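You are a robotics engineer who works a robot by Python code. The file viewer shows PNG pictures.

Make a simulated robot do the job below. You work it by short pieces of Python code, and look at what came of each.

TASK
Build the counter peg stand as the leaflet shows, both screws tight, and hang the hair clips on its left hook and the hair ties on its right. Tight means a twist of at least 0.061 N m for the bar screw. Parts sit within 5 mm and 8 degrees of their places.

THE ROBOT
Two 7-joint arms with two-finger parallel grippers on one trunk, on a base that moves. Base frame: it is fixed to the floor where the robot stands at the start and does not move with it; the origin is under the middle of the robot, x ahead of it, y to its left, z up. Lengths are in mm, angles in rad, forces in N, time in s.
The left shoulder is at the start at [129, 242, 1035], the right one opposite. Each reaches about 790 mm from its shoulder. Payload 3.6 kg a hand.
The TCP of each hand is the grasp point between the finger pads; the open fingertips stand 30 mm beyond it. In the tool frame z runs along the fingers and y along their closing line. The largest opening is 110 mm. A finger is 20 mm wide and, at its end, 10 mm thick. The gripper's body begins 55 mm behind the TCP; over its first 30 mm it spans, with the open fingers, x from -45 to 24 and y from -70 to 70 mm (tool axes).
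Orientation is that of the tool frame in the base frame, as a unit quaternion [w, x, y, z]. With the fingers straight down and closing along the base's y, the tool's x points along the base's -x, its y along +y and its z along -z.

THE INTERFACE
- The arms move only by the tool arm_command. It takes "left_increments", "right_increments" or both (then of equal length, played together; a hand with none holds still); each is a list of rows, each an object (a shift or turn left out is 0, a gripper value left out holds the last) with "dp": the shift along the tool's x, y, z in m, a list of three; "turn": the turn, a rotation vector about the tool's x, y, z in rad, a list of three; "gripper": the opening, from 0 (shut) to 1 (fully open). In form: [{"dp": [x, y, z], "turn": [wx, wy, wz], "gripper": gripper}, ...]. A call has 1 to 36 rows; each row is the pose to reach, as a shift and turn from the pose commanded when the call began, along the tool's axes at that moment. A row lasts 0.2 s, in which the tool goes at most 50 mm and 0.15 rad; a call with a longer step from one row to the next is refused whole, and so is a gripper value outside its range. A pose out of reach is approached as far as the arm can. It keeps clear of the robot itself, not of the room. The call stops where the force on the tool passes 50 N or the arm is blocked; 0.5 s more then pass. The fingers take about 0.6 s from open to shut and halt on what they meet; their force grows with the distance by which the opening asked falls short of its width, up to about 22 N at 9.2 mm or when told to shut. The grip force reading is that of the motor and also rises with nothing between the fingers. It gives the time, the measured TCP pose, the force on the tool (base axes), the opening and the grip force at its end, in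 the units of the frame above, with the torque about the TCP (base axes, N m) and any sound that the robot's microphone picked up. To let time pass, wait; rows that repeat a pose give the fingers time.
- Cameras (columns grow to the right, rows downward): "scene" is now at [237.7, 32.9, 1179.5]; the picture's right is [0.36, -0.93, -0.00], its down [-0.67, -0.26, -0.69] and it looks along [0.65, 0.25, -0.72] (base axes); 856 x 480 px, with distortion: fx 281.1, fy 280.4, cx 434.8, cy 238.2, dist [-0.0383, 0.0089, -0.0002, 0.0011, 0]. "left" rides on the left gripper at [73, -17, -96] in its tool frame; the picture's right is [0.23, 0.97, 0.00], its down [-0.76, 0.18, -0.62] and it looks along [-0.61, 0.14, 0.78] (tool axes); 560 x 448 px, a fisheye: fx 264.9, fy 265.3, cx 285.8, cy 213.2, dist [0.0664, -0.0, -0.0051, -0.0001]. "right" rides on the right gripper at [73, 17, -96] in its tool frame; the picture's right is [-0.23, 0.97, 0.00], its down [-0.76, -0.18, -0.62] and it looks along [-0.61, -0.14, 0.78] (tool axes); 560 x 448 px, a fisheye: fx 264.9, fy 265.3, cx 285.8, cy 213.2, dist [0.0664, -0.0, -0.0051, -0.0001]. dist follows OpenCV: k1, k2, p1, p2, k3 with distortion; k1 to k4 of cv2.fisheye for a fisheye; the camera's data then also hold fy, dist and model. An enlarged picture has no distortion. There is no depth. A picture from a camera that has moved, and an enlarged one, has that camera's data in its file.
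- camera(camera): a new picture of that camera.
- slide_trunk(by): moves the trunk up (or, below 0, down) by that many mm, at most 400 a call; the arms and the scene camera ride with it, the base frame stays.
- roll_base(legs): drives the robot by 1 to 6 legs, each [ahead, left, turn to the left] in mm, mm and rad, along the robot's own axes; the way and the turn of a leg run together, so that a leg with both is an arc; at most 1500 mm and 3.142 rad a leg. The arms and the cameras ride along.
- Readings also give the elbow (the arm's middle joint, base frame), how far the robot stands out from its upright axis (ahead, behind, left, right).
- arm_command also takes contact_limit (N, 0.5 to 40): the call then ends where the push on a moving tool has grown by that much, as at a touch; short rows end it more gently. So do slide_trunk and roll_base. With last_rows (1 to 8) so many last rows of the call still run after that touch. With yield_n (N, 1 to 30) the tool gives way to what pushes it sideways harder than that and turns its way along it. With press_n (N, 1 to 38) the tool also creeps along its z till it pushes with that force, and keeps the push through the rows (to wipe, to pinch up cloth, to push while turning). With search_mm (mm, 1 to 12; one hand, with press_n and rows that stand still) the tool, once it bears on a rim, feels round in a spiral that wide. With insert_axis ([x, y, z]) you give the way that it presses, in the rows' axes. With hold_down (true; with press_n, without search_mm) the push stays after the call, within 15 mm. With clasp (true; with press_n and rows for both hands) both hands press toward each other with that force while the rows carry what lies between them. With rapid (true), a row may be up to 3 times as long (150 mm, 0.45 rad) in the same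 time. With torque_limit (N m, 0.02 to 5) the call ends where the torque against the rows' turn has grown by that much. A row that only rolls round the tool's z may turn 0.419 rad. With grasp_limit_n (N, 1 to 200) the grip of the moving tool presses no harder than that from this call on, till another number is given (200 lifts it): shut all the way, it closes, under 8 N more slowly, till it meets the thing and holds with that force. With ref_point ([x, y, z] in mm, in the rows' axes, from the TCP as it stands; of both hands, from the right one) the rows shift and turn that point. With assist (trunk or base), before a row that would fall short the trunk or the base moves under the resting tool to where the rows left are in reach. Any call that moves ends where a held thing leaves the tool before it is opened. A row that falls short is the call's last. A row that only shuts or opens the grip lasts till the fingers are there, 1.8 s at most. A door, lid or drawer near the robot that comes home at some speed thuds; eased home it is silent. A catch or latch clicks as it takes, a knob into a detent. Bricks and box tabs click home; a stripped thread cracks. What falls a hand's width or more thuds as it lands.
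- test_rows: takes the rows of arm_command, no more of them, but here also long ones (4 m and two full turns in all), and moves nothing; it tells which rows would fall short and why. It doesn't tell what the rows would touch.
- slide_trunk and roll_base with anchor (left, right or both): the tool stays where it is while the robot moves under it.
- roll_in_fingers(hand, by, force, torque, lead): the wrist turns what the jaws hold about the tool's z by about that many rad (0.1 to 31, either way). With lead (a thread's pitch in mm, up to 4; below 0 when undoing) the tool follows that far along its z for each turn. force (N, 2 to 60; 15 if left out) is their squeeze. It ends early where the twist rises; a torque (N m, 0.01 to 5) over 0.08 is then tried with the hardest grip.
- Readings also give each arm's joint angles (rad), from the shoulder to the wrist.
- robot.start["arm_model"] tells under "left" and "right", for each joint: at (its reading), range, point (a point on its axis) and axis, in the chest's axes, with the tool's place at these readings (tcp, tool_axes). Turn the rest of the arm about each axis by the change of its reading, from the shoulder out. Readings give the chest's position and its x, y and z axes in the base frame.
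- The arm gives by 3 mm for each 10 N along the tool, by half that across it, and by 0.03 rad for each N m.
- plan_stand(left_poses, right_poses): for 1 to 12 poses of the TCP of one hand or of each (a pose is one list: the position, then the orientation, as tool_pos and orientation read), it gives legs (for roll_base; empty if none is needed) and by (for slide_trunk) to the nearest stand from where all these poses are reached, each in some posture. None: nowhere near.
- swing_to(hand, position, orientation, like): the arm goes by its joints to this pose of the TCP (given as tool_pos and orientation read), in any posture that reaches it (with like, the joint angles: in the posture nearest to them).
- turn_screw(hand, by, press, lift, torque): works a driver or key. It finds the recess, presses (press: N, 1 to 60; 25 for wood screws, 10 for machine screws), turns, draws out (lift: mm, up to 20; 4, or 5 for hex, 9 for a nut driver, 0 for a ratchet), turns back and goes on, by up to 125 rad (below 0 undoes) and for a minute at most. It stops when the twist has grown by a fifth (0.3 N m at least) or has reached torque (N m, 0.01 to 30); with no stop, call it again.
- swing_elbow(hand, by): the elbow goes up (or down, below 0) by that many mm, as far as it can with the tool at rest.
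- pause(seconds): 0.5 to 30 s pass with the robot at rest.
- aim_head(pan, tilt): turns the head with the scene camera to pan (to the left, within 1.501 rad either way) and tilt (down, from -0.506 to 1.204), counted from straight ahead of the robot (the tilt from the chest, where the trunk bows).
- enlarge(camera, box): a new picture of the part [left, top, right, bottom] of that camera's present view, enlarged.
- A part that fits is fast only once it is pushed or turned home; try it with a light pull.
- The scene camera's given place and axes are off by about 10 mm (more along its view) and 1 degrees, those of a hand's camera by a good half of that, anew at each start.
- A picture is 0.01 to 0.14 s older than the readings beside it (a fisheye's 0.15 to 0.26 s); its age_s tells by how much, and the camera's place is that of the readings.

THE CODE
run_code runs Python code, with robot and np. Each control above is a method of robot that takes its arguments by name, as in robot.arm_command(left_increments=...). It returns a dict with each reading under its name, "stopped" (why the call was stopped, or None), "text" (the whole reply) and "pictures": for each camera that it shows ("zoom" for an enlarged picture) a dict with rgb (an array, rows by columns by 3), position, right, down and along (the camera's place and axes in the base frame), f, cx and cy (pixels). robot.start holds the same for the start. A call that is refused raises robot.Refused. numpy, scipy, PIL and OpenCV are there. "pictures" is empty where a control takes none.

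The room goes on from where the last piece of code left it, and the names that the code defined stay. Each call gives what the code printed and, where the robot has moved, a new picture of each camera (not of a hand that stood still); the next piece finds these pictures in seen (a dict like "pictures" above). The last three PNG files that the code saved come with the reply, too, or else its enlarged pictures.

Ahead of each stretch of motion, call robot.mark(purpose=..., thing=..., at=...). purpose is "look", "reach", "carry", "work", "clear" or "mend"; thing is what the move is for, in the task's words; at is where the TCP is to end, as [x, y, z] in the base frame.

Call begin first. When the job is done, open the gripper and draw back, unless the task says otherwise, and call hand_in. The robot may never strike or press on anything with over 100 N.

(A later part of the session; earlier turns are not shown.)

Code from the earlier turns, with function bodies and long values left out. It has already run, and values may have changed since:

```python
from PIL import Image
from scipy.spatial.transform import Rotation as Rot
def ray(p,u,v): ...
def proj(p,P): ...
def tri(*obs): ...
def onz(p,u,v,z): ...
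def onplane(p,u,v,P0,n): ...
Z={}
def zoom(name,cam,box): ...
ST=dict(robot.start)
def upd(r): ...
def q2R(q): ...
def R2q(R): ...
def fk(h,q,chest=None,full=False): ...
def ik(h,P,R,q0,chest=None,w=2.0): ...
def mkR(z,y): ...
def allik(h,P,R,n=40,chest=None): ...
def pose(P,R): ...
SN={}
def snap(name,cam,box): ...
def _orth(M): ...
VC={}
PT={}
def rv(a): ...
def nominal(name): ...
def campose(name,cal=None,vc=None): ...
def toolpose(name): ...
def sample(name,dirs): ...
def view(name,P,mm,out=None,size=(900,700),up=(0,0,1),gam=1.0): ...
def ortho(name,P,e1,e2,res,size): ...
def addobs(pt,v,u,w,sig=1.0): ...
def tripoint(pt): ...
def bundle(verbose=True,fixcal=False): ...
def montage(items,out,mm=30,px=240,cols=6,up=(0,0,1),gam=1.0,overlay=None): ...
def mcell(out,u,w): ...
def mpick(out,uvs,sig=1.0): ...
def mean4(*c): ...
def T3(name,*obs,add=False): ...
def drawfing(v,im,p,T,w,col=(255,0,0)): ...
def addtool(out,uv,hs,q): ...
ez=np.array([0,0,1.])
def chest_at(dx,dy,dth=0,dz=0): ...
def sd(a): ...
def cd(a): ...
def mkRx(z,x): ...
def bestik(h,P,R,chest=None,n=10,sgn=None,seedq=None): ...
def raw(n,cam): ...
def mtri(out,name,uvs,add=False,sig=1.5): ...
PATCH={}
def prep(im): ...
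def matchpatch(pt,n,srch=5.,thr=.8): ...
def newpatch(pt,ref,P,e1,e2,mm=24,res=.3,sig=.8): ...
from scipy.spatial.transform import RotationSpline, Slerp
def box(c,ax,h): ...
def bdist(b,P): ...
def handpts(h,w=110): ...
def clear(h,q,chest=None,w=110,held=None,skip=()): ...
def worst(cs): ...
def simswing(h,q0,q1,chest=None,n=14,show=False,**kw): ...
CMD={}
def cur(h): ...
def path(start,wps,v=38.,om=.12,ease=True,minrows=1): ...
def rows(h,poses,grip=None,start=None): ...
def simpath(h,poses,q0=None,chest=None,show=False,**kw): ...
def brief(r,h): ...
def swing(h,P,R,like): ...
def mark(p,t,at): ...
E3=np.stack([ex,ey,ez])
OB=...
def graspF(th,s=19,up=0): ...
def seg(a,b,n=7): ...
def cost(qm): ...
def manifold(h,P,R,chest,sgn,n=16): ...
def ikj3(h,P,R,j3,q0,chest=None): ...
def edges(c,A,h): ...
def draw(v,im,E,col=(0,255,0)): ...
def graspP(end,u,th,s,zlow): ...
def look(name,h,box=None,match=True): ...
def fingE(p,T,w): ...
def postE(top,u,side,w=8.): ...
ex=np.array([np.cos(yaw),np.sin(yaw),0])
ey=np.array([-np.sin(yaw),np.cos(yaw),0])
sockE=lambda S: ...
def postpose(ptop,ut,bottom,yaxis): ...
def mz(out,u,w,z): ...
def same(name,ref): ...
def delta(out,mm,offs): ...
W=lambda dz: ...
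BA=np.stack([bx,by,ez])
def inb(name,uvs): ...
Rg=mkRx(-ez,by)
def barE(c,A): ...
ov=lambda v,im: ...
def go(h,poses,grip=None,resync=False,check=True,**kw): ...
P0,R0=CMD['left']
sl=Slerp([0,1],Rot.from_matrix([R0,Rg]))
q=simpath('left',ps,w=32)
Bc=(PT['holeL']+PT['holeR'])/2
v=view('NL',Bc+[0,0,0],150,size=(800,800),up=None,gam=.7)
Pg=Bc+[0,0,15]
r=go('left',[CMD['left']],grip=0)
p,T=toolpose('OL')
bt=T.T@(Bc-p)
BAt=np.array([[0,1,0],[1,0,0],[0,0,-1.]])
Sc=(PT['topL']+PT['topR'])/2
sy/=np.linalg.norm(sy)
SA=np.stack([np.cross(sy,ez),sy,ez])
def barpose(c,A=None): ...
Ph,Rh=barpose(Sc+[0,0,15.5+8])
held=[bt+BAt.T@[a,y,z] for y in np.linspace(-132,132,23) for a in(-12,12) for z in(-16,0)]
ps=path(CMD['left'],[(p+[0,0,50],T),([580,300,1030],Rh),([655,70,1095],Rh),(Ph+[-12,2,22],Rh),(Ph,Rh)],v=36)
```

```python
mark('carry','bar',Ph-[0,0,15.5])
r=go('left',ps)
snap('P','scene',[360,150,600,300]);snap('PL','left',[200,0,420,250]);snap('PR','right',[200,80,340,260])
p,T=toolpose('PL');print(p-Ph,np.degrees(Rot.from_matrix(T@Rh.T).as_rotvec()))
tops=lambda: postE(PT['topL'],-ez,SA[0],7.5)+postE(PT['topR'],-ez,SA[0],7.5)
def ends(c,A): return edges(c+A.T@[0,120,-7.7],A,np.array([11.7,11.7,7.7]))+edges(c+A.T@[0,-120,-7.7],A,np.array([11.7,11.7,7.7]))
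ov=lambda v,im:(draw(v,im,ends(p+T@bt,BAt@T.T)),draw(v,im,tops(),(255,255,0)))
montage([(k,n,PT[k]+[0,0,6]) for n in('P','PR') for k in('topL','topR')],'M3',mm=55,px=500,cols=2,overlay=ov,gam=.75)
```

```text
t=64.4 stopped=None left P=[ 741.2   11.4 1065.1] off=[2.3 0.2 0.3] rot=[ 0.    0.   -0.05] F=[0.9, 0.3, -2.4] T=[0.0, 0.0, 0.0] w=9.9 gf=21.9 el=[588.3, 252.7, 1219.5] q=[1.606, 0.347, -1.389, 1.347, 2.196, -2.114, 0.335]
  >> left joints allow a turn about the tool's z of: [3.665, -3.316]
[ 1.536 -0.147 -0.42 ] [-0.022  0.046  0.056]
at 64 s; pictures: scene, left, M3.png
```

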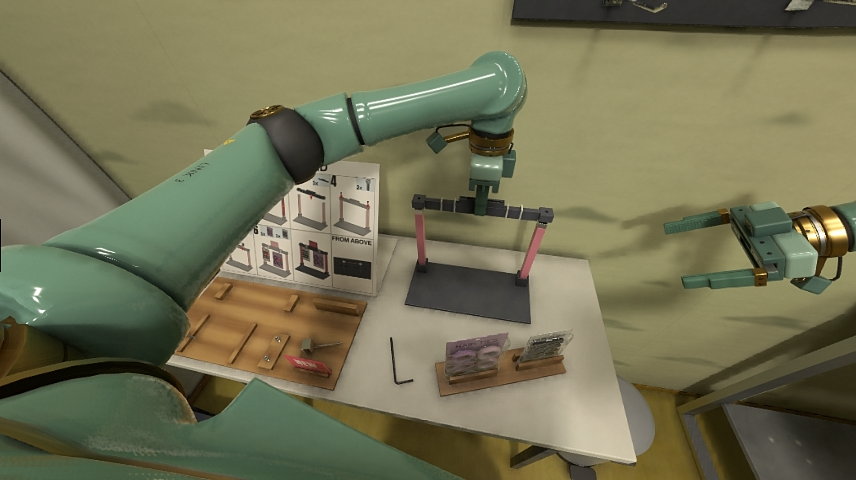

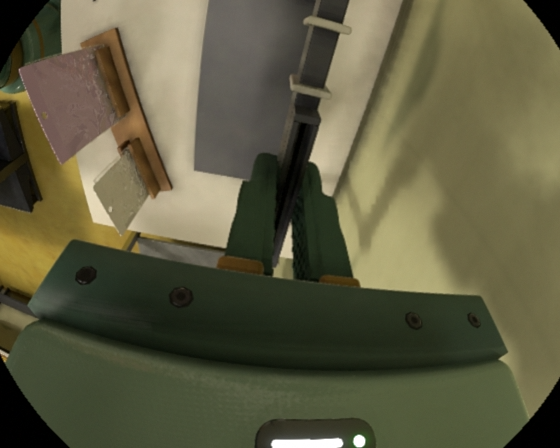

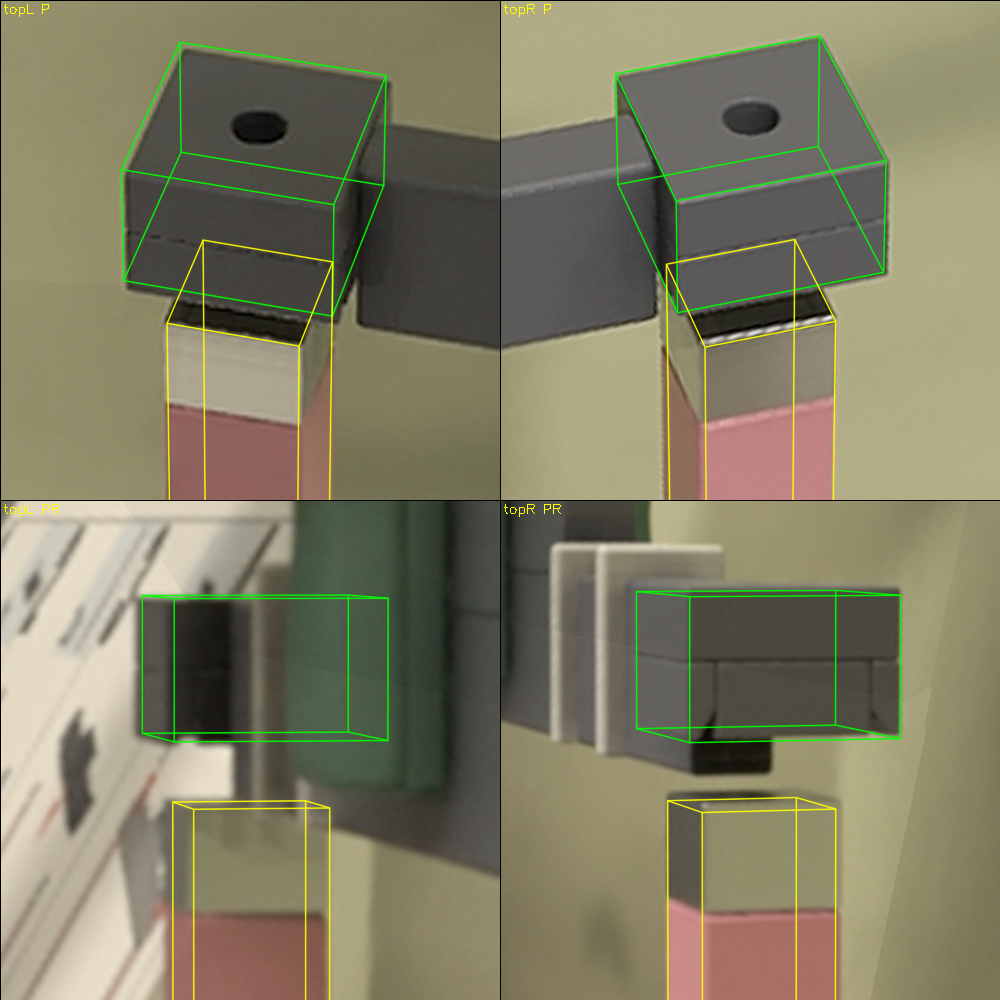

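```python
dl=delta('M3',55,[(0,4,5),(2,2,3)]);dr=delta('M3',55,[(1,2,3),(3,-3,-2)])
bt=bt+T.T@((dl+dr)/2);print(p+T@bt-Sc)
CMD['left']=(p,T)
ps=[barpose(Sc+[0,0,z]) for z in(20,17,15,13,11,9,7,5,3)]
r=go('left',ps,contact_limit=8)
p,T=cur('left');print(p+T@bt-Sc)
snap('Q','scene',[360,150,600,300]);snap('QR','right',[200,80,340,260])
montage([(k,n,PT[k]+[0,0,0]) for n in('Q','QR') for k in('topL','topR')],'M3',mm=55,px=350,cols=4,overlay=lambda v,im:(draw(v,im,ends(Sc+[0,0,8],SA)),draw(v,im,tops(),(255,255,0))),gam=.75)
```

```text
delta [ 0.07 -0.48 -0.43] res [ 0.04 -0.16 -0.11  0.12]
delta [-0.46 -0.11  0.12] res [-0.01 -0.15 -0.1   0.12]
[ 1.33  -0.449 22.922]
t=66.8 stopped=stopped in row 9 (left hand): the force on the tool changed by as much as was asked; the commanded pose now lies on the row's line, as far along as the tool got left P=[ 739.4   12.  1050.4] off=[0.3 0.5 6. ] rot=[ 0.08  0.08 -0.05] F=[-0.3, 0.8, -1.1] T=[0.11, 0.02, 0.02] w=9.9 gf=22.1 el=[583.0, 257.4, 1205.3] q=[1.578, 0.354, -1.391, 1.36, 2.161, -2.091, 0.326]
  >> left joints allow a turn about the tool's z of: [3.665, -3.316] | stopped in row 9 (left hand): the force on the tool changed by as much as was asked; the commanded pose now lies on the row's line, as far along as the tool got
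[0.254 0.514 8.962]
at 67 s; pictures: scene, left, M3.png
```

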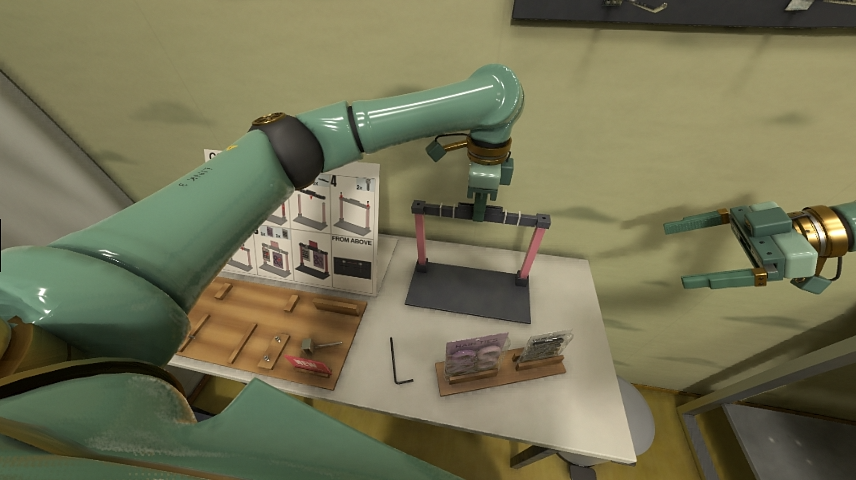

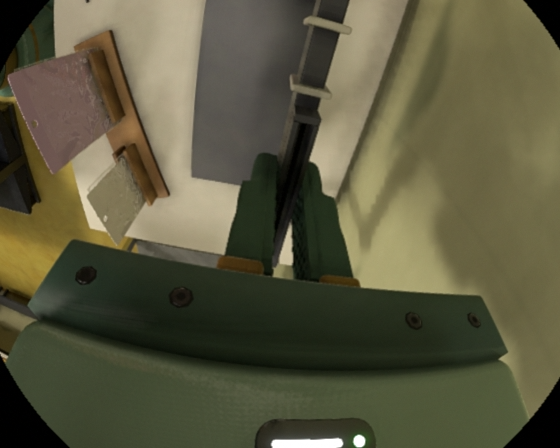

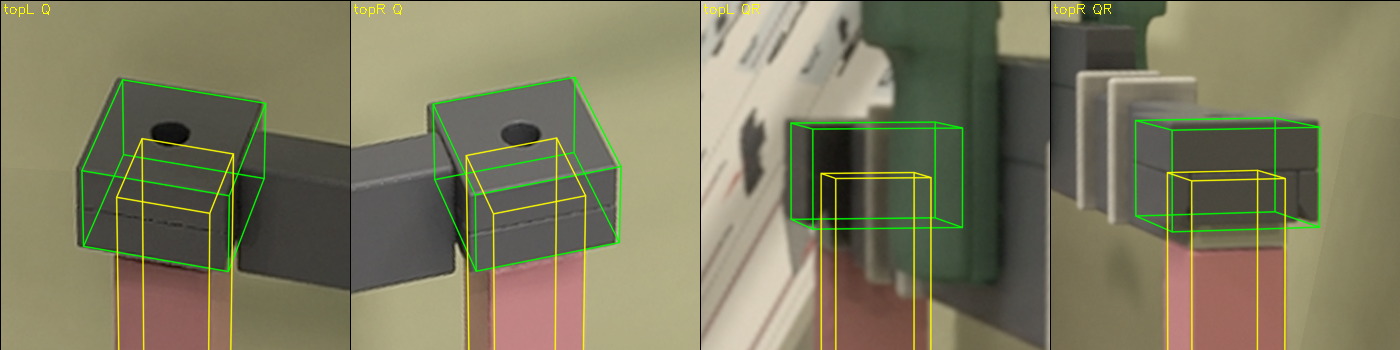

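```python
snap('Q2','scene',[400,0,856,200]);SN['Q']['tiles']+=SN['Q2']['tiles']
v=view('Q',p+[0,30,110],300,'V1',size=(800,700))
view('Q',[850,-150,1300],420,'V2',size=(800,500))
view('B',[850,-150,1300],420,'V3',size=(800,500))
b3=view('BR',[600,0,850],520,size=(1200,900),up=[1,0,0])
d=raw('D','scene') if False else None
for uv in[(1090,47),(500,62),(100,85)]: print(onz(Z['B3'],*uv,818))
```

```text
[ 879.  -270.7  818. ]
[856.   52.3 818. ]
[832.1 260.3 818. ]
at 67 s; pictures: V1.png, V2.png, V3.png
```

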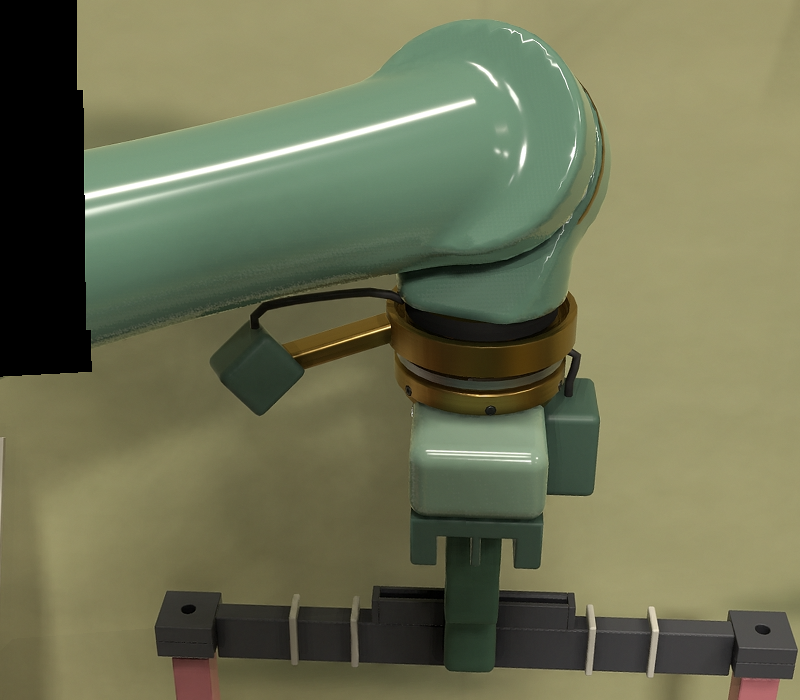

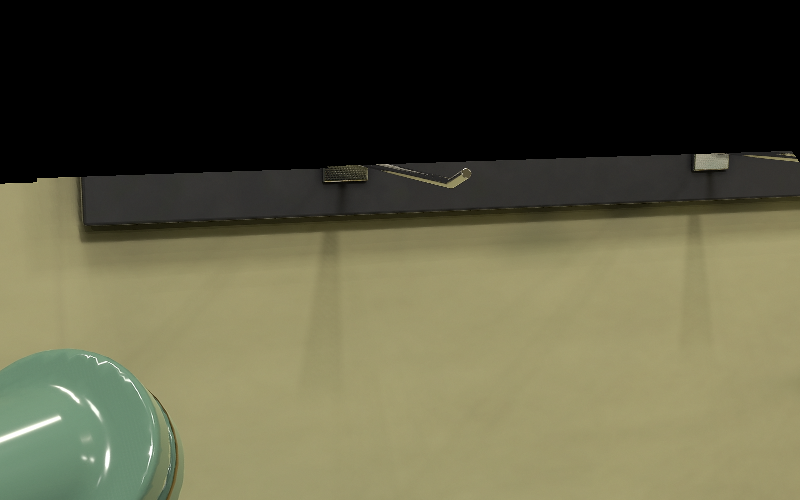

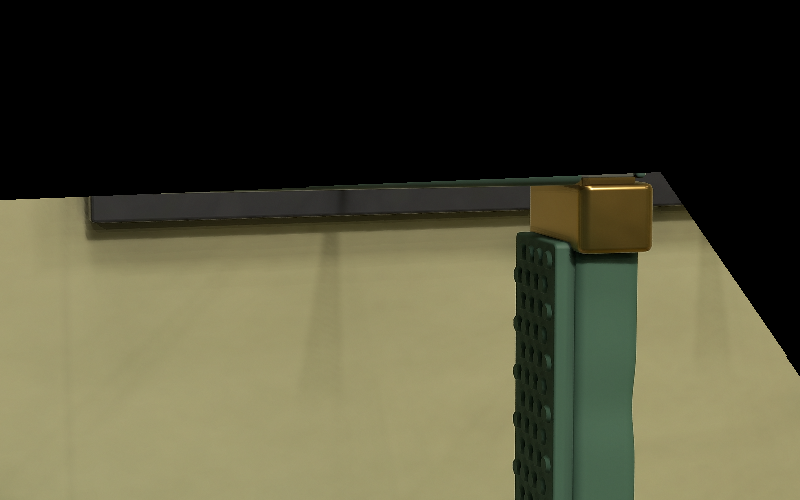

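```python
V1,V2,V3=Z['V1'],Z['V2'],Z['V3']
cb,e=tri((V2,84,226),(V3,92,222));print('board corner',cb,e)
for xw in(0,-15):
    base=onplane(V2,345,178,cb+xw*ex,ex);print('base',base,'bend',onplane(V2,450,188,base,ey),'tip',onplane(V2,467,174,base,ey))
P_,T_,pts=fk('left',ST['left_joint angles'],full=True);print(P_,np.array(pts[4:]).round(0))
print('wrist top',onplane(V1,480,19,p,ex)-p,'side',onplane(V1,611,165,p,ex)-p,'cam',onplane(V1,209,362,p-20*ex,ex)-p,onplane(V1,262,415,p-20*ex,ex)-p,'box',onplane(V1,598,495,p-15*ex,ex)-p)
z=zoom('a','scene',[570,0,700,12]);print(z['cy'],z['f']);
z=zoom('b','right',[0,170,200,330])
```

```text
board corner [ 839.3    8.  1319.6] [0.0, 0.0]
base [ 848.9 -120.6 1338.6] bend [ 703.9 -131.4 1347.2] tip [ 687.3 -132.7 1353.9]
base [ 833.6 -117.5 1340. ] bend [ 693.  -128.  1348.4] tip [ 676.8 -129.2 1354.9]
[ 740.077   12.769 1051.745] [[ 654.  187. 1218.]
 [ 740.   13. 1242.]
 [ 740.   13. 1187.]]
wrist top [ -0.3   3.6 234.6] side [  3.2 -42.6 185.2] cam [-27.2  95.9 115.1] [-25.9  77.9  93.4] box [-11.5 -47.2  58.9]
1598.9 1764.6
at 67 s; pictures: 704_zoom.png, 705_zoom.png
```

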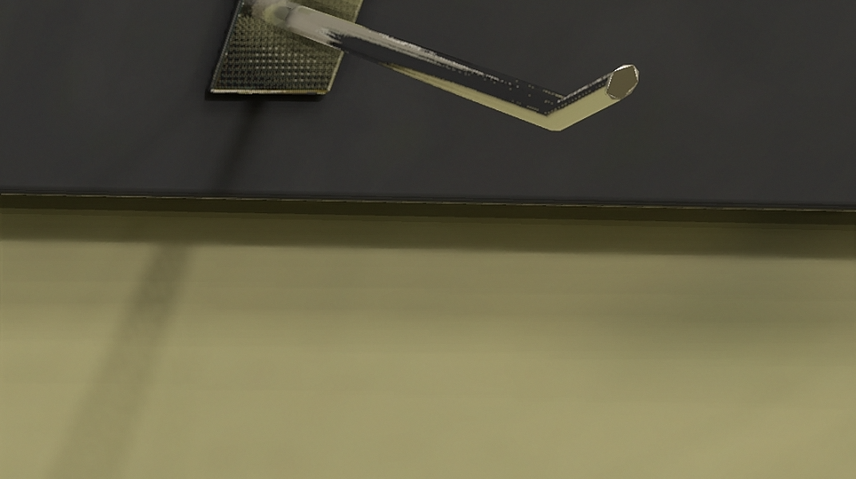

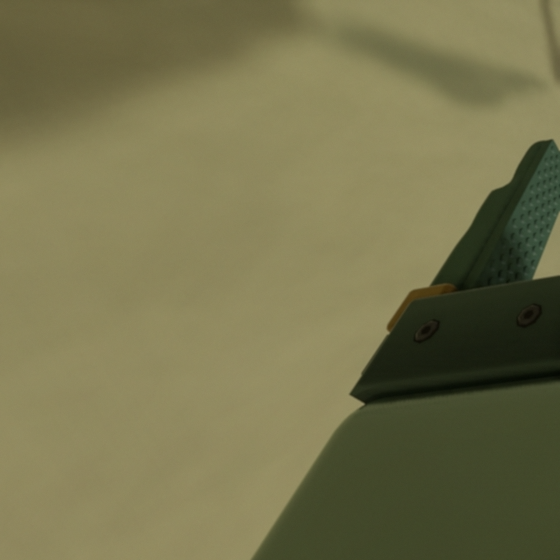

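```python
OB['wall']=box([957,15,1000],E3,[100,1500,1000]);OB['whook']=box([765,-126,1352],E3,[90,5,6]);OB['board']=box([866,-290,1500],E3,[10,300,180])
OB['bar']=box(Sc+[0,0,2],SA,[12,132,18]);OB['sockL']=box(PT['sockL']-[0,0,19],E3,[11.5,11.5,19]);OB['sockR']=box(PT['sockR']-[0,0,19],E3,[11.5,11.5,19])
print(PT['scrF'],PT['scrN'])
Rg=mkRx(-ez,ey);Pg=PT['scrF']+[0,0,30-4.3]
P0,R0=CMD['left']
ps=path(CMD['left'],[(P0+[0,0,42],R0),([660,90,1085],Rg),([530,300,950],Rg),(Pg+[3,-5,32],Rg),(Pg+[0,0,14],Rg)],v=42)
q=simpath('left',ps,w=24)
mark('clear','bar',P0+[0,0,42])
r=go('left',[CMD['left']],grip=24)
mark('reach','screw',Pg)
r=go('left',ps,grip=np.interp(np.arange(len(ps)),[0,len(ps)-8,len(ps)-3],[24,24,18]))
print(look('RL','left'));snap('R','scene',[360,150,600,300]);snap('RR','right',[200,80,340,260]);p,T=toolpose('RL')
montage([('scrF','RL',PT['scrF']),('scrN','RL',PT['scrN']),('hL','R',PT['topL']+[0,0,8]),('hR','R',PT['topR']+[0,0,8])],'M3',mm=30,px=350,cols=4,up=None,gam=.8)
```

```text
[472.419 362.412 846.366] [432.883 359.881 846.185]
sim 16 rows err 0.0 margin 0.13 {'upper': (156, 'shelf', 11), 'fore': (47, 'board', 1), 'wrist': (52, 'board', 1), 'body': (47, 'wall', 0), 'fing': (-1, 'bar', 0)}
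t=67.5 stopped=None left P=[ 739.2   11.6 1049.9] off=[-0.2 -0.4 -0.5] rot=[0. 0. 0.] F=[0.0, -0.4, 0.6] T=[0.0, -0.02, 0.02] w=24.3 gf=0.1 el=[585.0, 257.3, 1208.3] q=[1.576, 0.353, -1.391, 1.36, 2.161, -2.091, 0.326]
  >> left joints allow a turn about the tool's z of: [3.665, -3.316]
t=71.1 stopped=None left P=[471.1 362.3 886.1] off=[-1.3 -0.1  0. ] rot=[-0.4  -0.1  -0.14] F=[0.9, 0.3, 0.7] T=[0.01, 0.02, 0.0] w=19.1 gf=0.0 el=[297.4, 524.6, 1246.2] q=[0.997, 1.723, -1.623, 2.325, 1.412, -1.155, -0.319]
  >> left joints allow a turn about the tool's z of: [2.618, -3.316]
3
at 71 s; pictures: scene, left, M3.png
```

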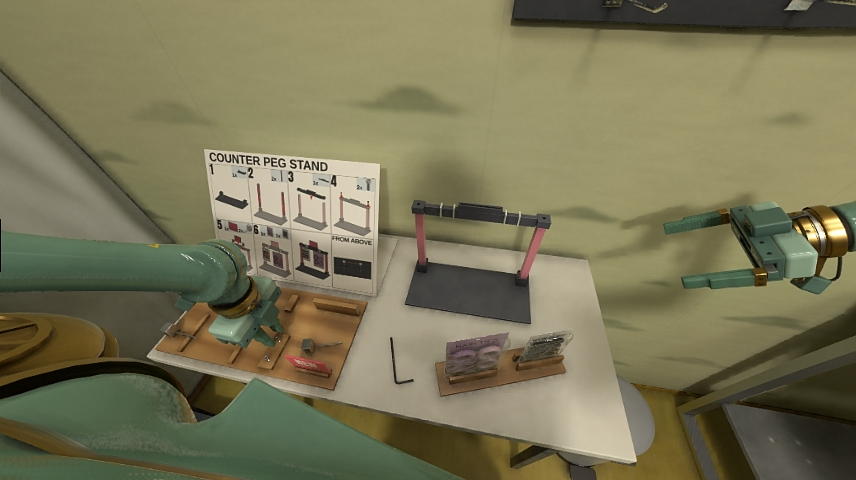

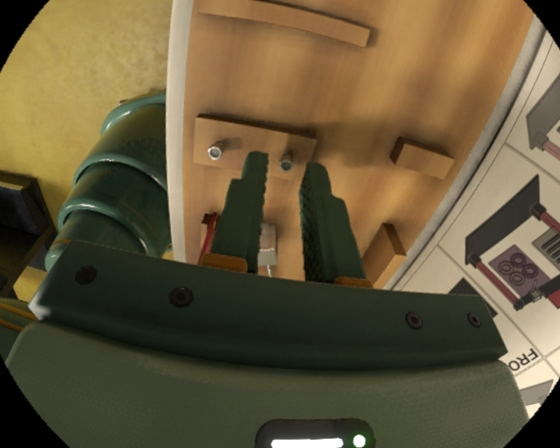

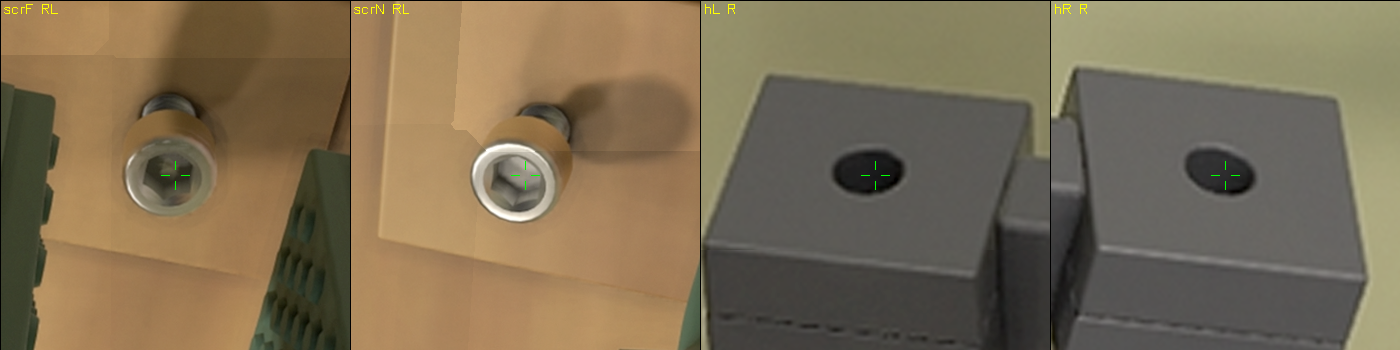

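```python
mpick('M3',[(170,177),(515,182),(868,171),(1220,171)],sig=.7)
snap('R2','scene',[200,150,390,300]);SN['R']['tiles']+=SN['R2']['tiles'];print(sum(1 for k in PATCH if matchpatch(k,'R')))
bundle(False);p,T=toolpose('RL');print(p-CMD['left'][0],PT['scrF'],PT['scrN'],VC['R'])
Pg=PT['scrF']+[0,0,30-4.3];CMD['left']=(p,T)
r=go('left',path(CMD['left'],[(Pg+[0,0,7],Rg),(Pg,Rg)],v=5),contact_limit=5)
look('SL','left');p,T=toolpose('SL')
def circ(c,n,r,k=16):
    n=np.array(n,float);a=np.cross(n,[.3,.9,.1]);a/=np.linalg.norm(a);b=np.cross(n,a);P=[c+r*(np.cos(t)*a+np.sin(t)*b) for t in np.linspace(0,2*np.pi,k+1)];return list(zip(P[:-1],P[1:]))
ov=lambda v,im:(draw(v,im,circ(p+T@[0,0,25.7],T[:,2],4.2)),draw(v,im,fingE(p,T,ST['left_gripper_width']),(255,0,0)))
snap('S','scene',[200,300,342,380])
montage([('scrF','SL',p+T@[0,0,26]),('scrF','S',p+T@[0,0,26])],'M3',mm=36,px=500,cols=2,up=None,gam=.7,overlay=ov)
```

```text
26
[-1.331  0.009 -0.714] [472.39  362.413 846.382] [432.634 359.639 846.639] [-0.    -0.     0.     0.021  0.112 -0.159]
t=72.6 stopped=None left P=[473.3 362.2 870.7] off=[ 0.9 -0.2 -1.4] rot=[0.08 0.08 0.35] F=[-0.5, -1.3, 1.0] T=[-0.01, 0.02, 0.01] w=19.1 gf=0.0 el=[305.1, 523.6, 1235.9] q=[0.977, 1.682, -1.639, 2.293, 1.368, -1.141, -0.288]
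  >> left joints allow a turn about the tool's z of: [2.618, -3.316]
at 73 s; pictures: scene, left, M3.png
```

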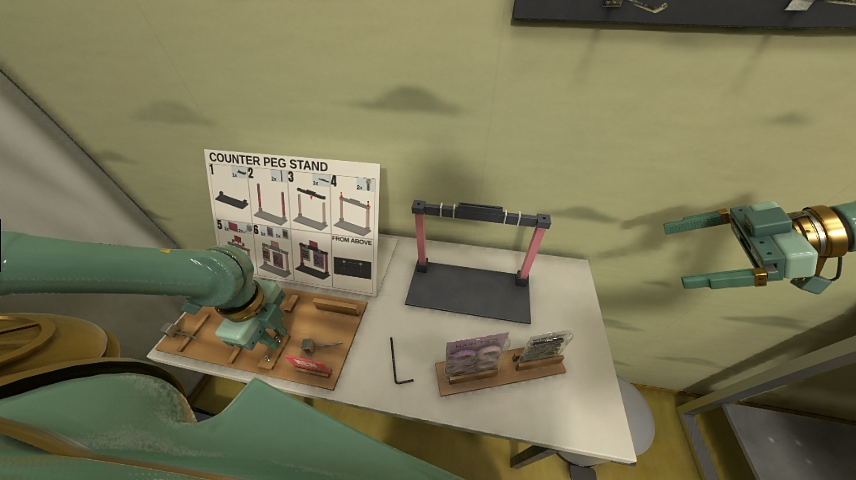

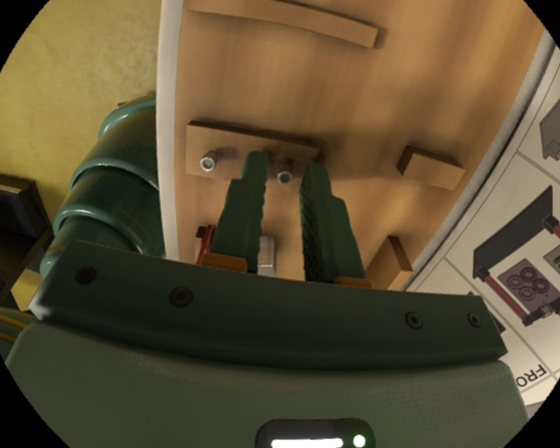

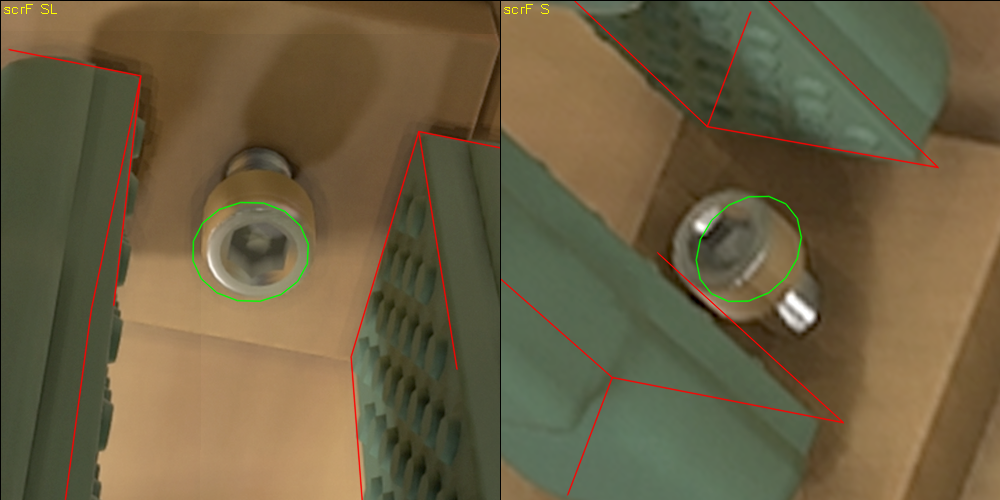

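```python
r=go('left',[CMD['left']],grip=0)
hL=PT['topL']+[0,0,8];hR=PT['topR']+[0,0,8]
Rh=mkRx(-ez,ey);Ph=hL+[0,0,25.7+5+16+5]
P0,R0=CMD['left']
ps=path(CMD['left'],[(P0+[0,0,22],R0),([545,310,965],Rh),([660,170,1085],Rh),(Ph+[-12,5,14],Rh),(Ph,Rh)],v=38)
ps=[(P0+[0,0,4],R0),(P0+[0,0,12],R0)]+ps[1:]
print([a[0].round(0) for a in ps[:5]]);simpath('left',ps[2:],w=8,held=[[0,0,47]])
mark('carry','screw',hL+[0,0,35])
r=go('left',ps)
look('TL','left',[200,0,560,250]);snap('T','scene',[360,150,600,300]);snap('TR','right',[200,80,340,260]);p,T=toolpose('TL');print(p-Ph)
def screwE(p,T,L=13,st=np.array([0,0,25.7]),u=np.array([0,0,1.])):
    a=T@u;c=p+T@st;return circ(c,a,4.1)+circ(c+5*a,a,4.1)+circ(c+(5+L)*a,a,2.5)+[(c,c+(5+L)*a)]
ov=lambda v,im:(draw(v,im,screwE(p,T)),draw(v,im,circ(hL,ez,3)+ends(Sc+[0,0,8],SA),(255,255,0)))
montage([('scr',n,hL+[0,0,10]) for n in('TL','T','TR')],'M3',mm=45,px=470,cols=3,gam=.75,overlay=ov)
```

```text
t=73.3 stopped=None left P=[472.6 361.8 872.5] off=[ 0.2 -0.6  0.4] rot=[0.08 0.08 0.35] F=[-0.1, -0.2, -0.3] T=[0.02, 0.01, -0.01] w=7.1 gf=22.3 el=[305.1, 523.6, 1235.9] q=[0.977, 1.684, -1.637, 2.293, 1.37, -1.14, -0.291]
  >> left joints allow a turn about the tool's z of: [2.618, -3.316]
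[array([472., 362., 876.]), array([472., 362., 884.]), array([478., 359., 911.]), array([502., 343., 934.]), array([528., 324., 951.])]
sim 13 rows err 0.0 margin 0.15 {'upper': (158, 'shelf', 3), 'fore': (63, 'wall', 12), 'wrist': (68, 'wall', 12), 'body': (48, 'wall', 12), 'fing': (10, 'bar', 12), 'held': (-7, 'bar', 12)}
t=76.7 stopped=None left P=[ 731.6  130.4 1084. ] off=[ 1.5  0.1 -2.6] rot=[0.24 0.09 0.51] F=[0.3, -0.2, 0.3] T=[0.01, -0.01, 0.0] w=7.1 gf=22.7 el=[553.8, 352.0, 1220.6] q=[1.599, 0.681, -1.337, 1.581, 2.285, -2.196, 0.293]
  >> left joints allow a turn about the tool's z of: [3.665, -3.316]
[ 1.233 -0.744 -2.344]
at 77 s; pictures: scene, left, M3.png
```

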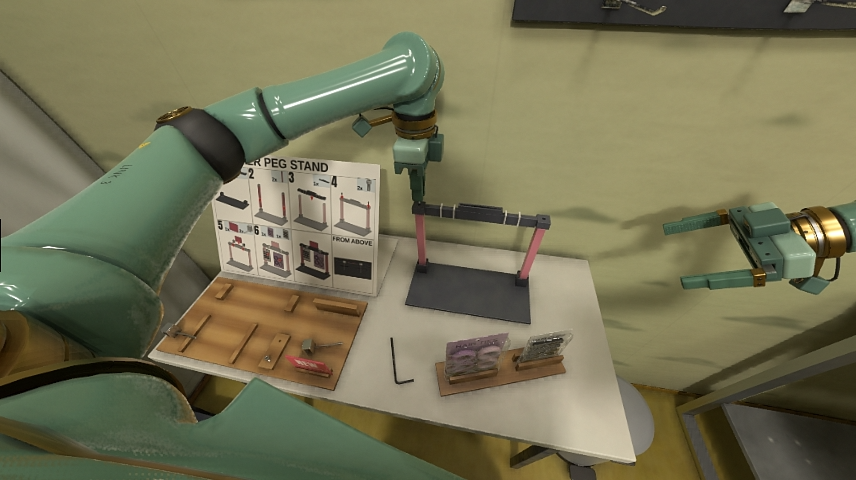

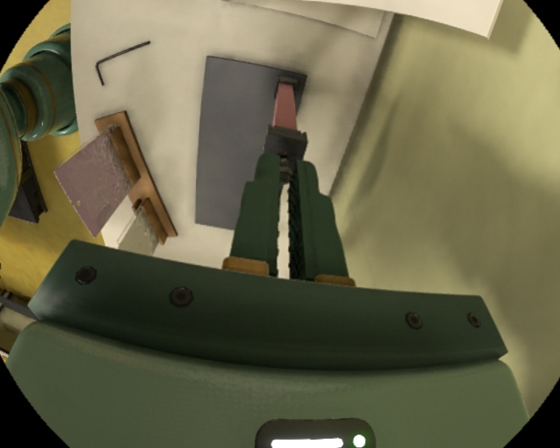

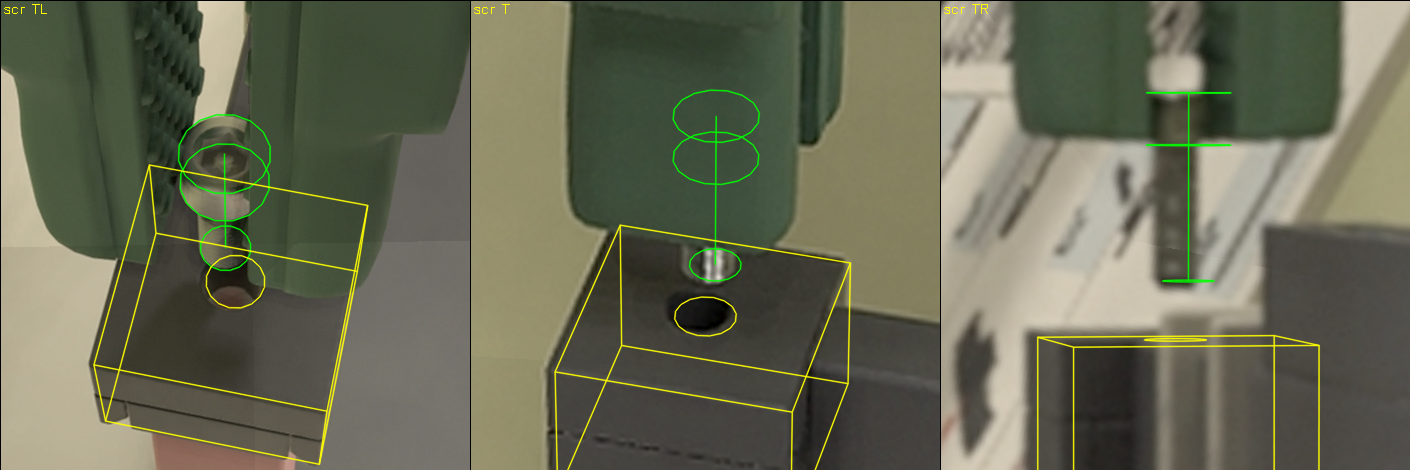

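```python
d=delta('M3',45,[(0,2,-4),(1,1,-3),(2,-2,5)])
tip=p+T@[0,0,44.7]+d;print(tip-hL);tt=T.T@(tip-p)
CMD['left']=(p,T)
ps=[(hL+[0,0,z]-Rh@tt,Rh) for z in(3,1.5,0,-2,-4,-6,-7.5,-9,-10.5,-12)]
r=go('left',ps,contact_limit=3)
look('UL','left',[200,60,400,250],False);snap('U','scene',[360,150,500,230]);snap('UR','right',[240,120,334,214]);p,T=toolpose('UL');print(p+T@tt-hL)
ov=lambda v,im:(draw(v,im,screwE(p,T,14)),)
montage([('scr',n,hL+[0,0,6]) for n in('UL','U','UR')],'M3',mm=45,px=470,cols=3,gam=.7,overlay=lambda v,im:None)
```

```text
delta [-0.04 -0.24 -0.06] res [-0.08  0.21  0.12  0.41  0.17 -0.42]
[ 1.142 -0.834  4.6  ]
t=78.9 stopped=None left P=[ 730.7  131.3 1069.3] off=[0.5 0.8 1.7] rot=[0.16 0.17 0.02] F=[0.4, 0.4, 2.9] T=[0.0, -0.01, 0.04] w=7.1 gf=22.2 el=[554.9, 354.4, 1213.9] q=[1.56, 0.684, -1.328, 1.587, 2.241, -2.171, 0.265]
  >> left joints allow a turn about the tool's z of: [3.665, -3.316]
[  0.221   0.509 -10.632]
at 79 s; pictures: scene, left, M3.png
```

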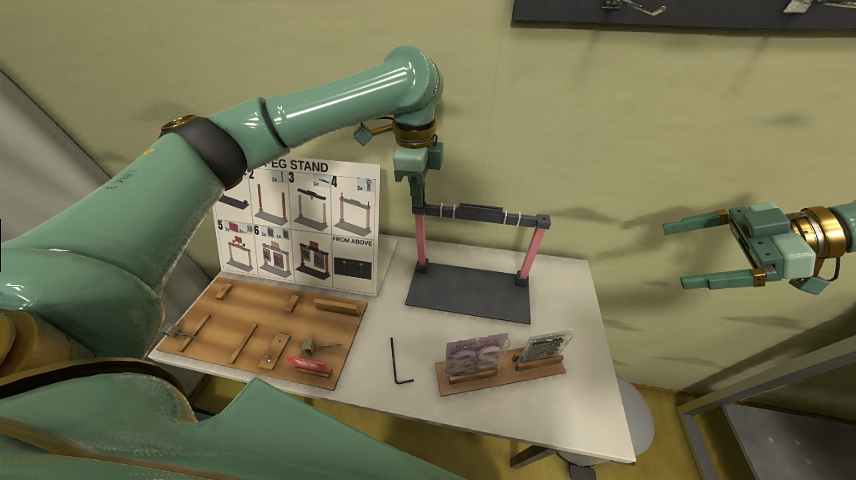

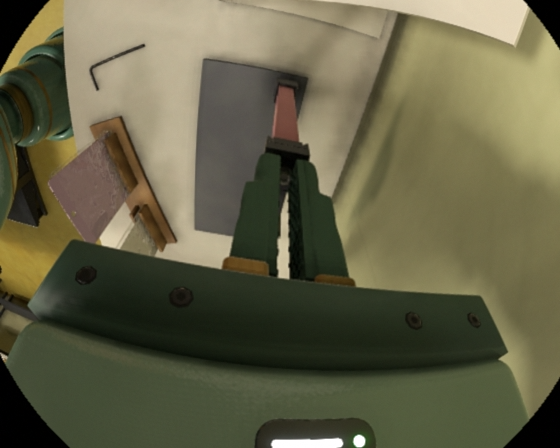

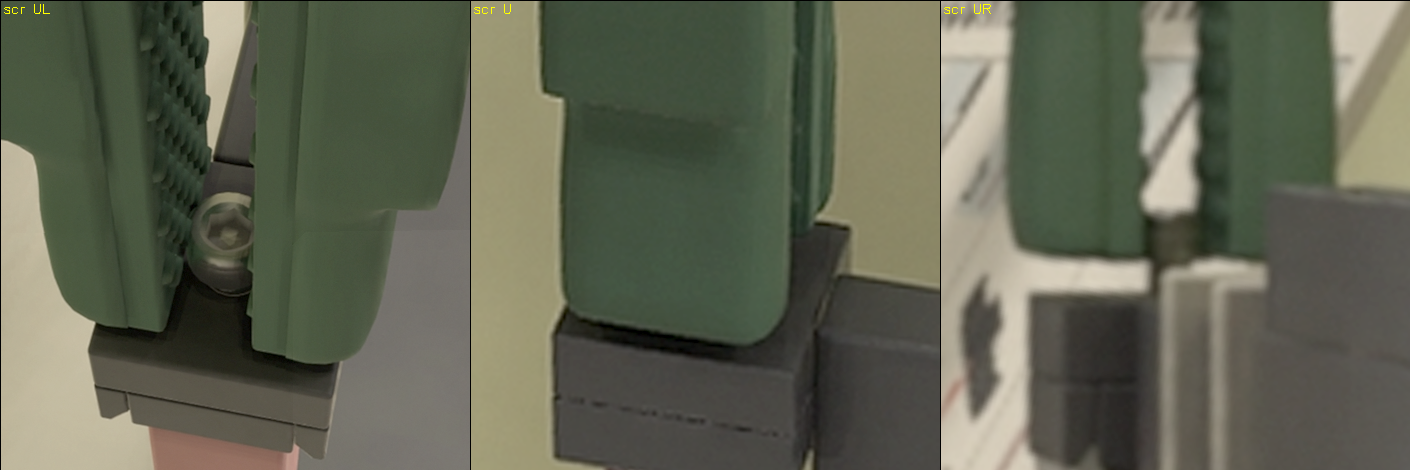

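```python
mark('work','bar screw',hL+[0,0,31])
r=robot.roll_in_fingers(hand='left',by=6.3,force=20,lead=0.5);brief(r,'left');CMD['left']=cur('left')
def scrshot(h,tag):
    look(tag+'L','left',[200,60,400,250],False);snap(tag,'scene',[360,150,600,250]);snap(tag+'R','right',[220,110,334,230])
    montage([('scr',n,h+[0,0,5]) for n in(tag+'L',tag,tag+'R')],'M3',mm=45,px=470,cols=3,gam=.7,overlay=lambda v,im:None)
scrshot(hL,'V')
```

```text
t=95.5 stopped=None left P=[ 730.7  129.7 1068.9] off=[ 0.5 -0.8  1.3] rot=[ -0.12  -0.13 178.64] F=[0.5, -0.7, -0.3] T=[0.0, -0.01, -0.01] w=13.7 gf=0.1 el=[552.1, 339.9, 1161.9] q=[1.346, 0.613, -1.005, 1.593, 2.283, -2.512, -2.695]
  >> fingers rolled: 6.301 | strokes: 3
at 96 s; pictures: scene, left, M3.png
```

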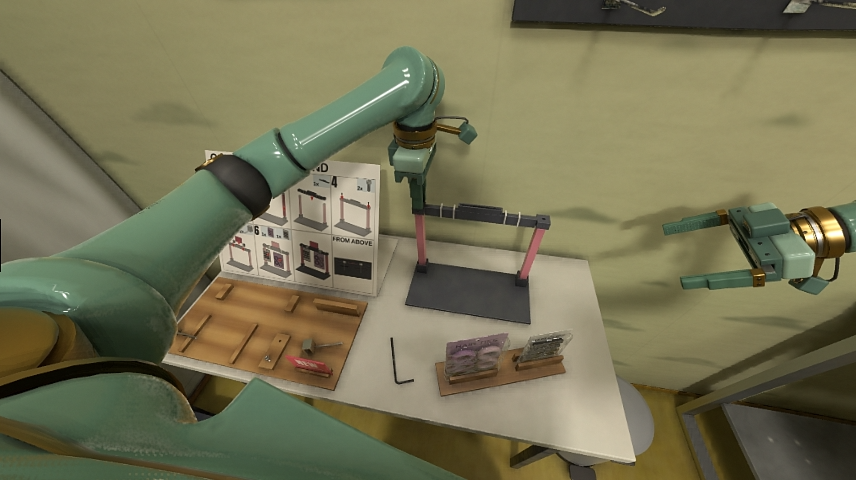

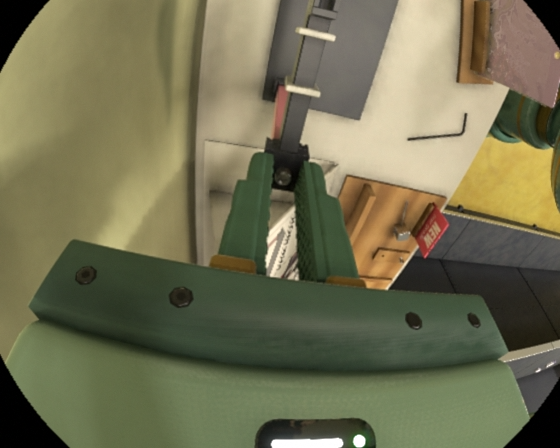

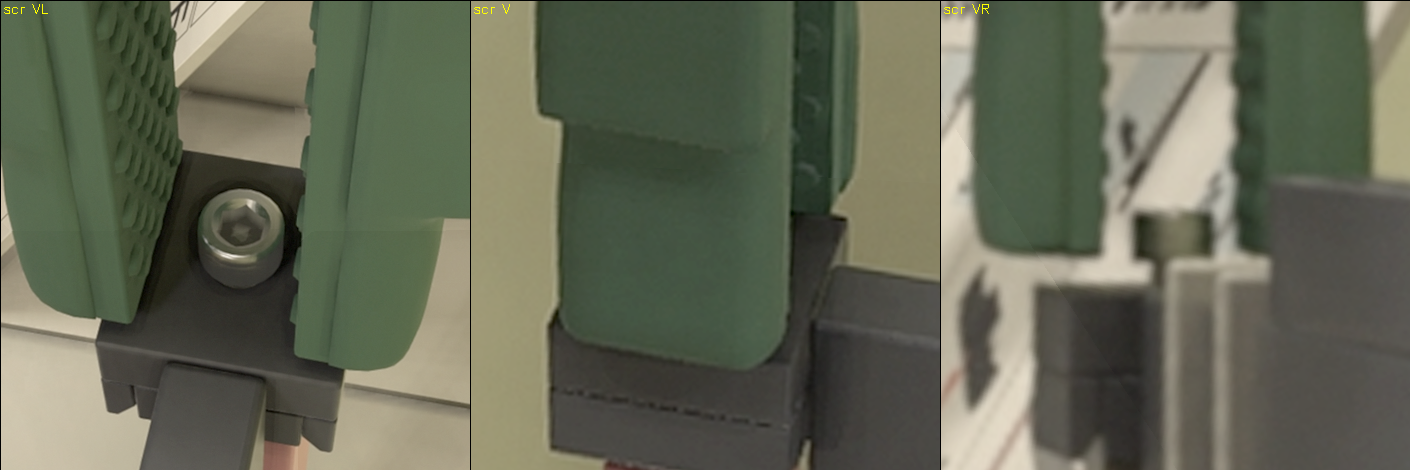

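```python
r=robot.roll_in_fingers(hand='left',by=26,force=20,lead=0.65,torque=0.12);brief(r,'left');CMD['left']=cur('left')
scrshot(hL,'W')
```

```text
t=162.7 stopped=None left P=[ 731.8  130.8 1066. ] off=[ 1.1  1.1 -2.9] rot=[  0.73   0.27 -10.94] F=[-0.7, 0.0, -0.3] T=[0.01, 0.01, 0.02] w=13.7 gf=0.1 el=[553.6, 346.0, 1187.2] q=[1.436, 0.642, -1.148, 1.583, 2.25, -2.361, -2.981]
  >> fingers rolled: 19.024 | strokes: 8
at 163 s; pictures: scene, left, M3.png
```

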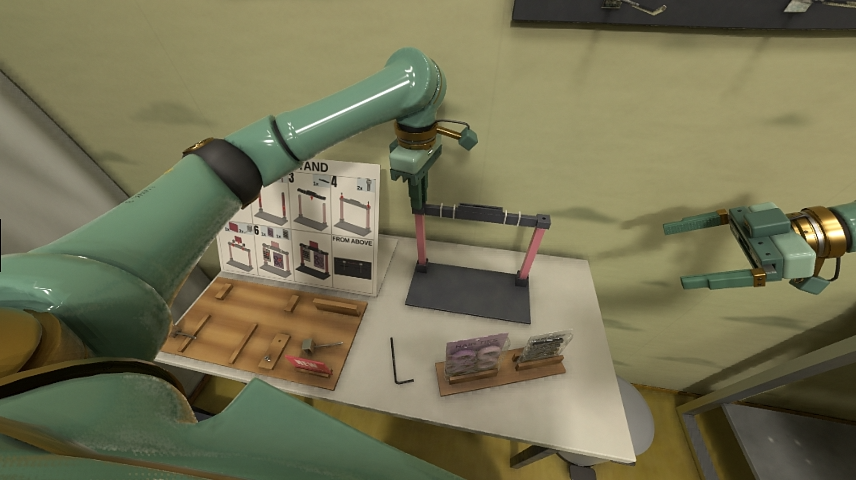

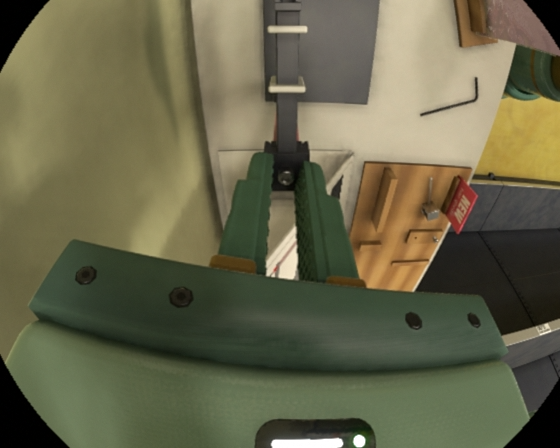

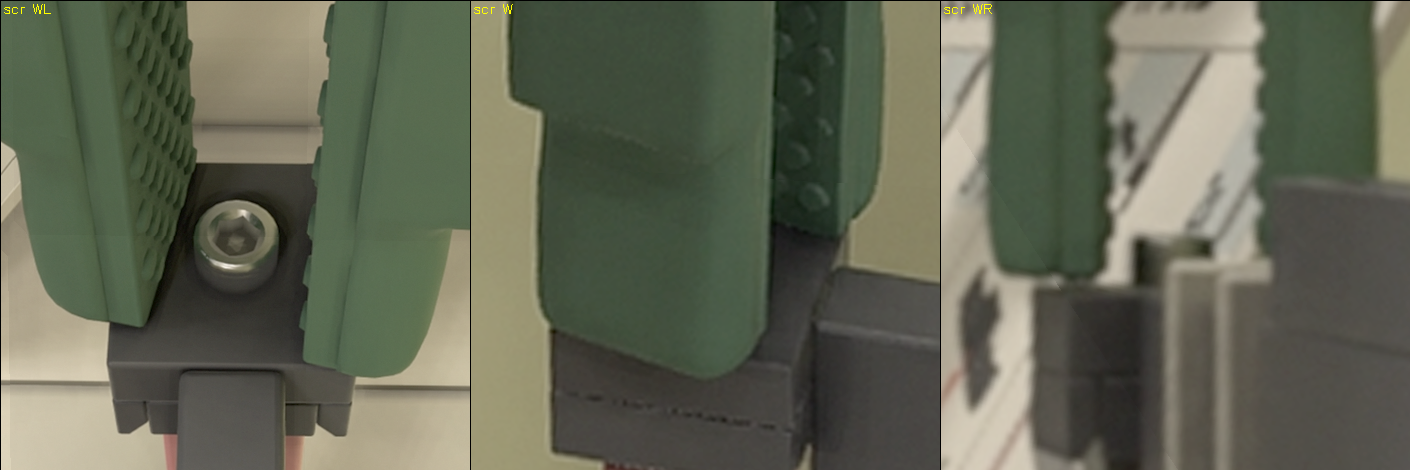

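```python
print(r['text']);print([k for k in r.keys()])
```

```text
clock: 162.7
left_tool_pos: [731.8, 130.8, 1066.0]
left_orientation: [0.004, -0.656, 0.755, 0.006]
left_wrist_force: [-0.7, 0.0, -0.3]
left_mean force: [0.09, -0.06, 0.1]
left_wrist_torque: [0.01, 0.01, 0.02]
left_gripper_width: 13.7
left_gripper_force: 0.1
left_joint angles: [1.436, 0.642, -1.148, 1.583, 2.25, -2.361, -2.981]
left_elbow: [553.6, 346.0, 1187.2]
right_tool_pos: [700.1, -336.5, 1060.1]
right_orientation: [0.336, -0.606, 0.648, 0.316]
right_wrist_force: [-0.8, -0.6, 0.6]
right_mean force: [-0.05, -0.14, -0.23]
right_wrist_torque: [0.02, -0.01, 0.04]
right_gripper_width: 110.0
right_gripper_force: 0.0
right_joint angles: [1.339, 0.88, -1.215, 1.22, -1.353, 1.648, 1.23]
right_elbow: [402.5, -515.8, 1172.5]
trunk travel left (down, up): [-352.0, 411.0]
robot x, y, heading: [192.1, -22.7, -0.121]
stands out: [617.0, 313.0, 484.0, 535.0]
chest position: [227.4, -26.5, 1238.2]
chest axes: [[0.9872, -0.119, -0.1058], [0.1197, 0.9928, 0.0001], [0.105, -0.0127, 0.9944]]
head pan, tilt: [0.37, 0.806]
fingers rolled: 19.024
strokes: 8
['stopped', 'text', 'clock', 'left_tool_pos', 'left_orientation', 'left_wrist_force', 'left_mean force', 'left_wrist_torque', 'left_gripper_width', 'left_gripper_force', 'left_joint angles', 'left_elbow', 'right_tool_pos', 'right_orientation', 'right_wrist_force', 'right_mean force', 'right_wrist_torque', 'right_gripper_width', 'right_gripper_force', 'right_joint angles', 'right_elbow', 'trunk travel left (down, up)', 'robot x, y, heading', 'stands out', 'chest position', 'chest axes', 'head pan, tilt', 'fingers rolled', 'strokes', 'pictures']
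at 163 s; pictures: none, as the robot has not moved
```

```python
p,T=toolpose('WL');print(T.T@(hL+[0,0,4.7]-p))
CMD['left']=(p,T)
def aboutscrew(h,R,dz=0): return (h+[0,0,30.9+dz],R)
a0=np.arctan2(T[1,0],T[0,0]);a1=np.arctan2(ey[1],ey[0]);print(np.degrees([a0,a1]))
Ry=lambda a:mkRx(-ez,[np.cos(a),np.sin(a),0])
a1=a0+np.radians(150)
angs=a0+(a1-a0)*np.array([.05,.15,.28,.42,.56,.70,.83,.94,1,1])
ps=[aboutscrew(hL,Ry(a),dz) for a,dz in zip(angs,[.5,1,1,1,1,1,1,.6,.2,.2])]
ps=[ps[0]]+[aboutscrew(hL,Ry(a),dz) for a,dz in zip(np.linspace(angs[0],a1,20)[1:],[.8]*17+[.4,.1])]
print(robot.test_rows(left_increments=rows('left',ps))['text'][:300])
mark('work','bar screw',ps[-1][0])
r=go('left',ps)
scrshot(hL,'X');p,T=toolpose('XL');print(T.T@(hL+[0,0,4.7]-p))
```

```text
[ 0.345  1.105 26.121]
[-98.089  94.273]
every row is in reach
t=167.2 stopped=None left P=[ 730.7  128.1 1067.5] off=[ 0.6 -2.2  1.6] rot=[0.   0.26 0.14] F=[-0.5, -0.2, -0.2] T=[0.0, 0.0, 0.01] w=13.7 gf=0.0 el=[550.8, 358.0, 1258.1] q=[1.768, 0.698, -1.635, 1.592, 2.253, -1.902, -0.613]
  >> left joints allow a turn about the tool's z of: [2.967, -4.014]
[ 1.787 -1.321 28.052]
at 167 s; pictures: scene, left, M3.png
```

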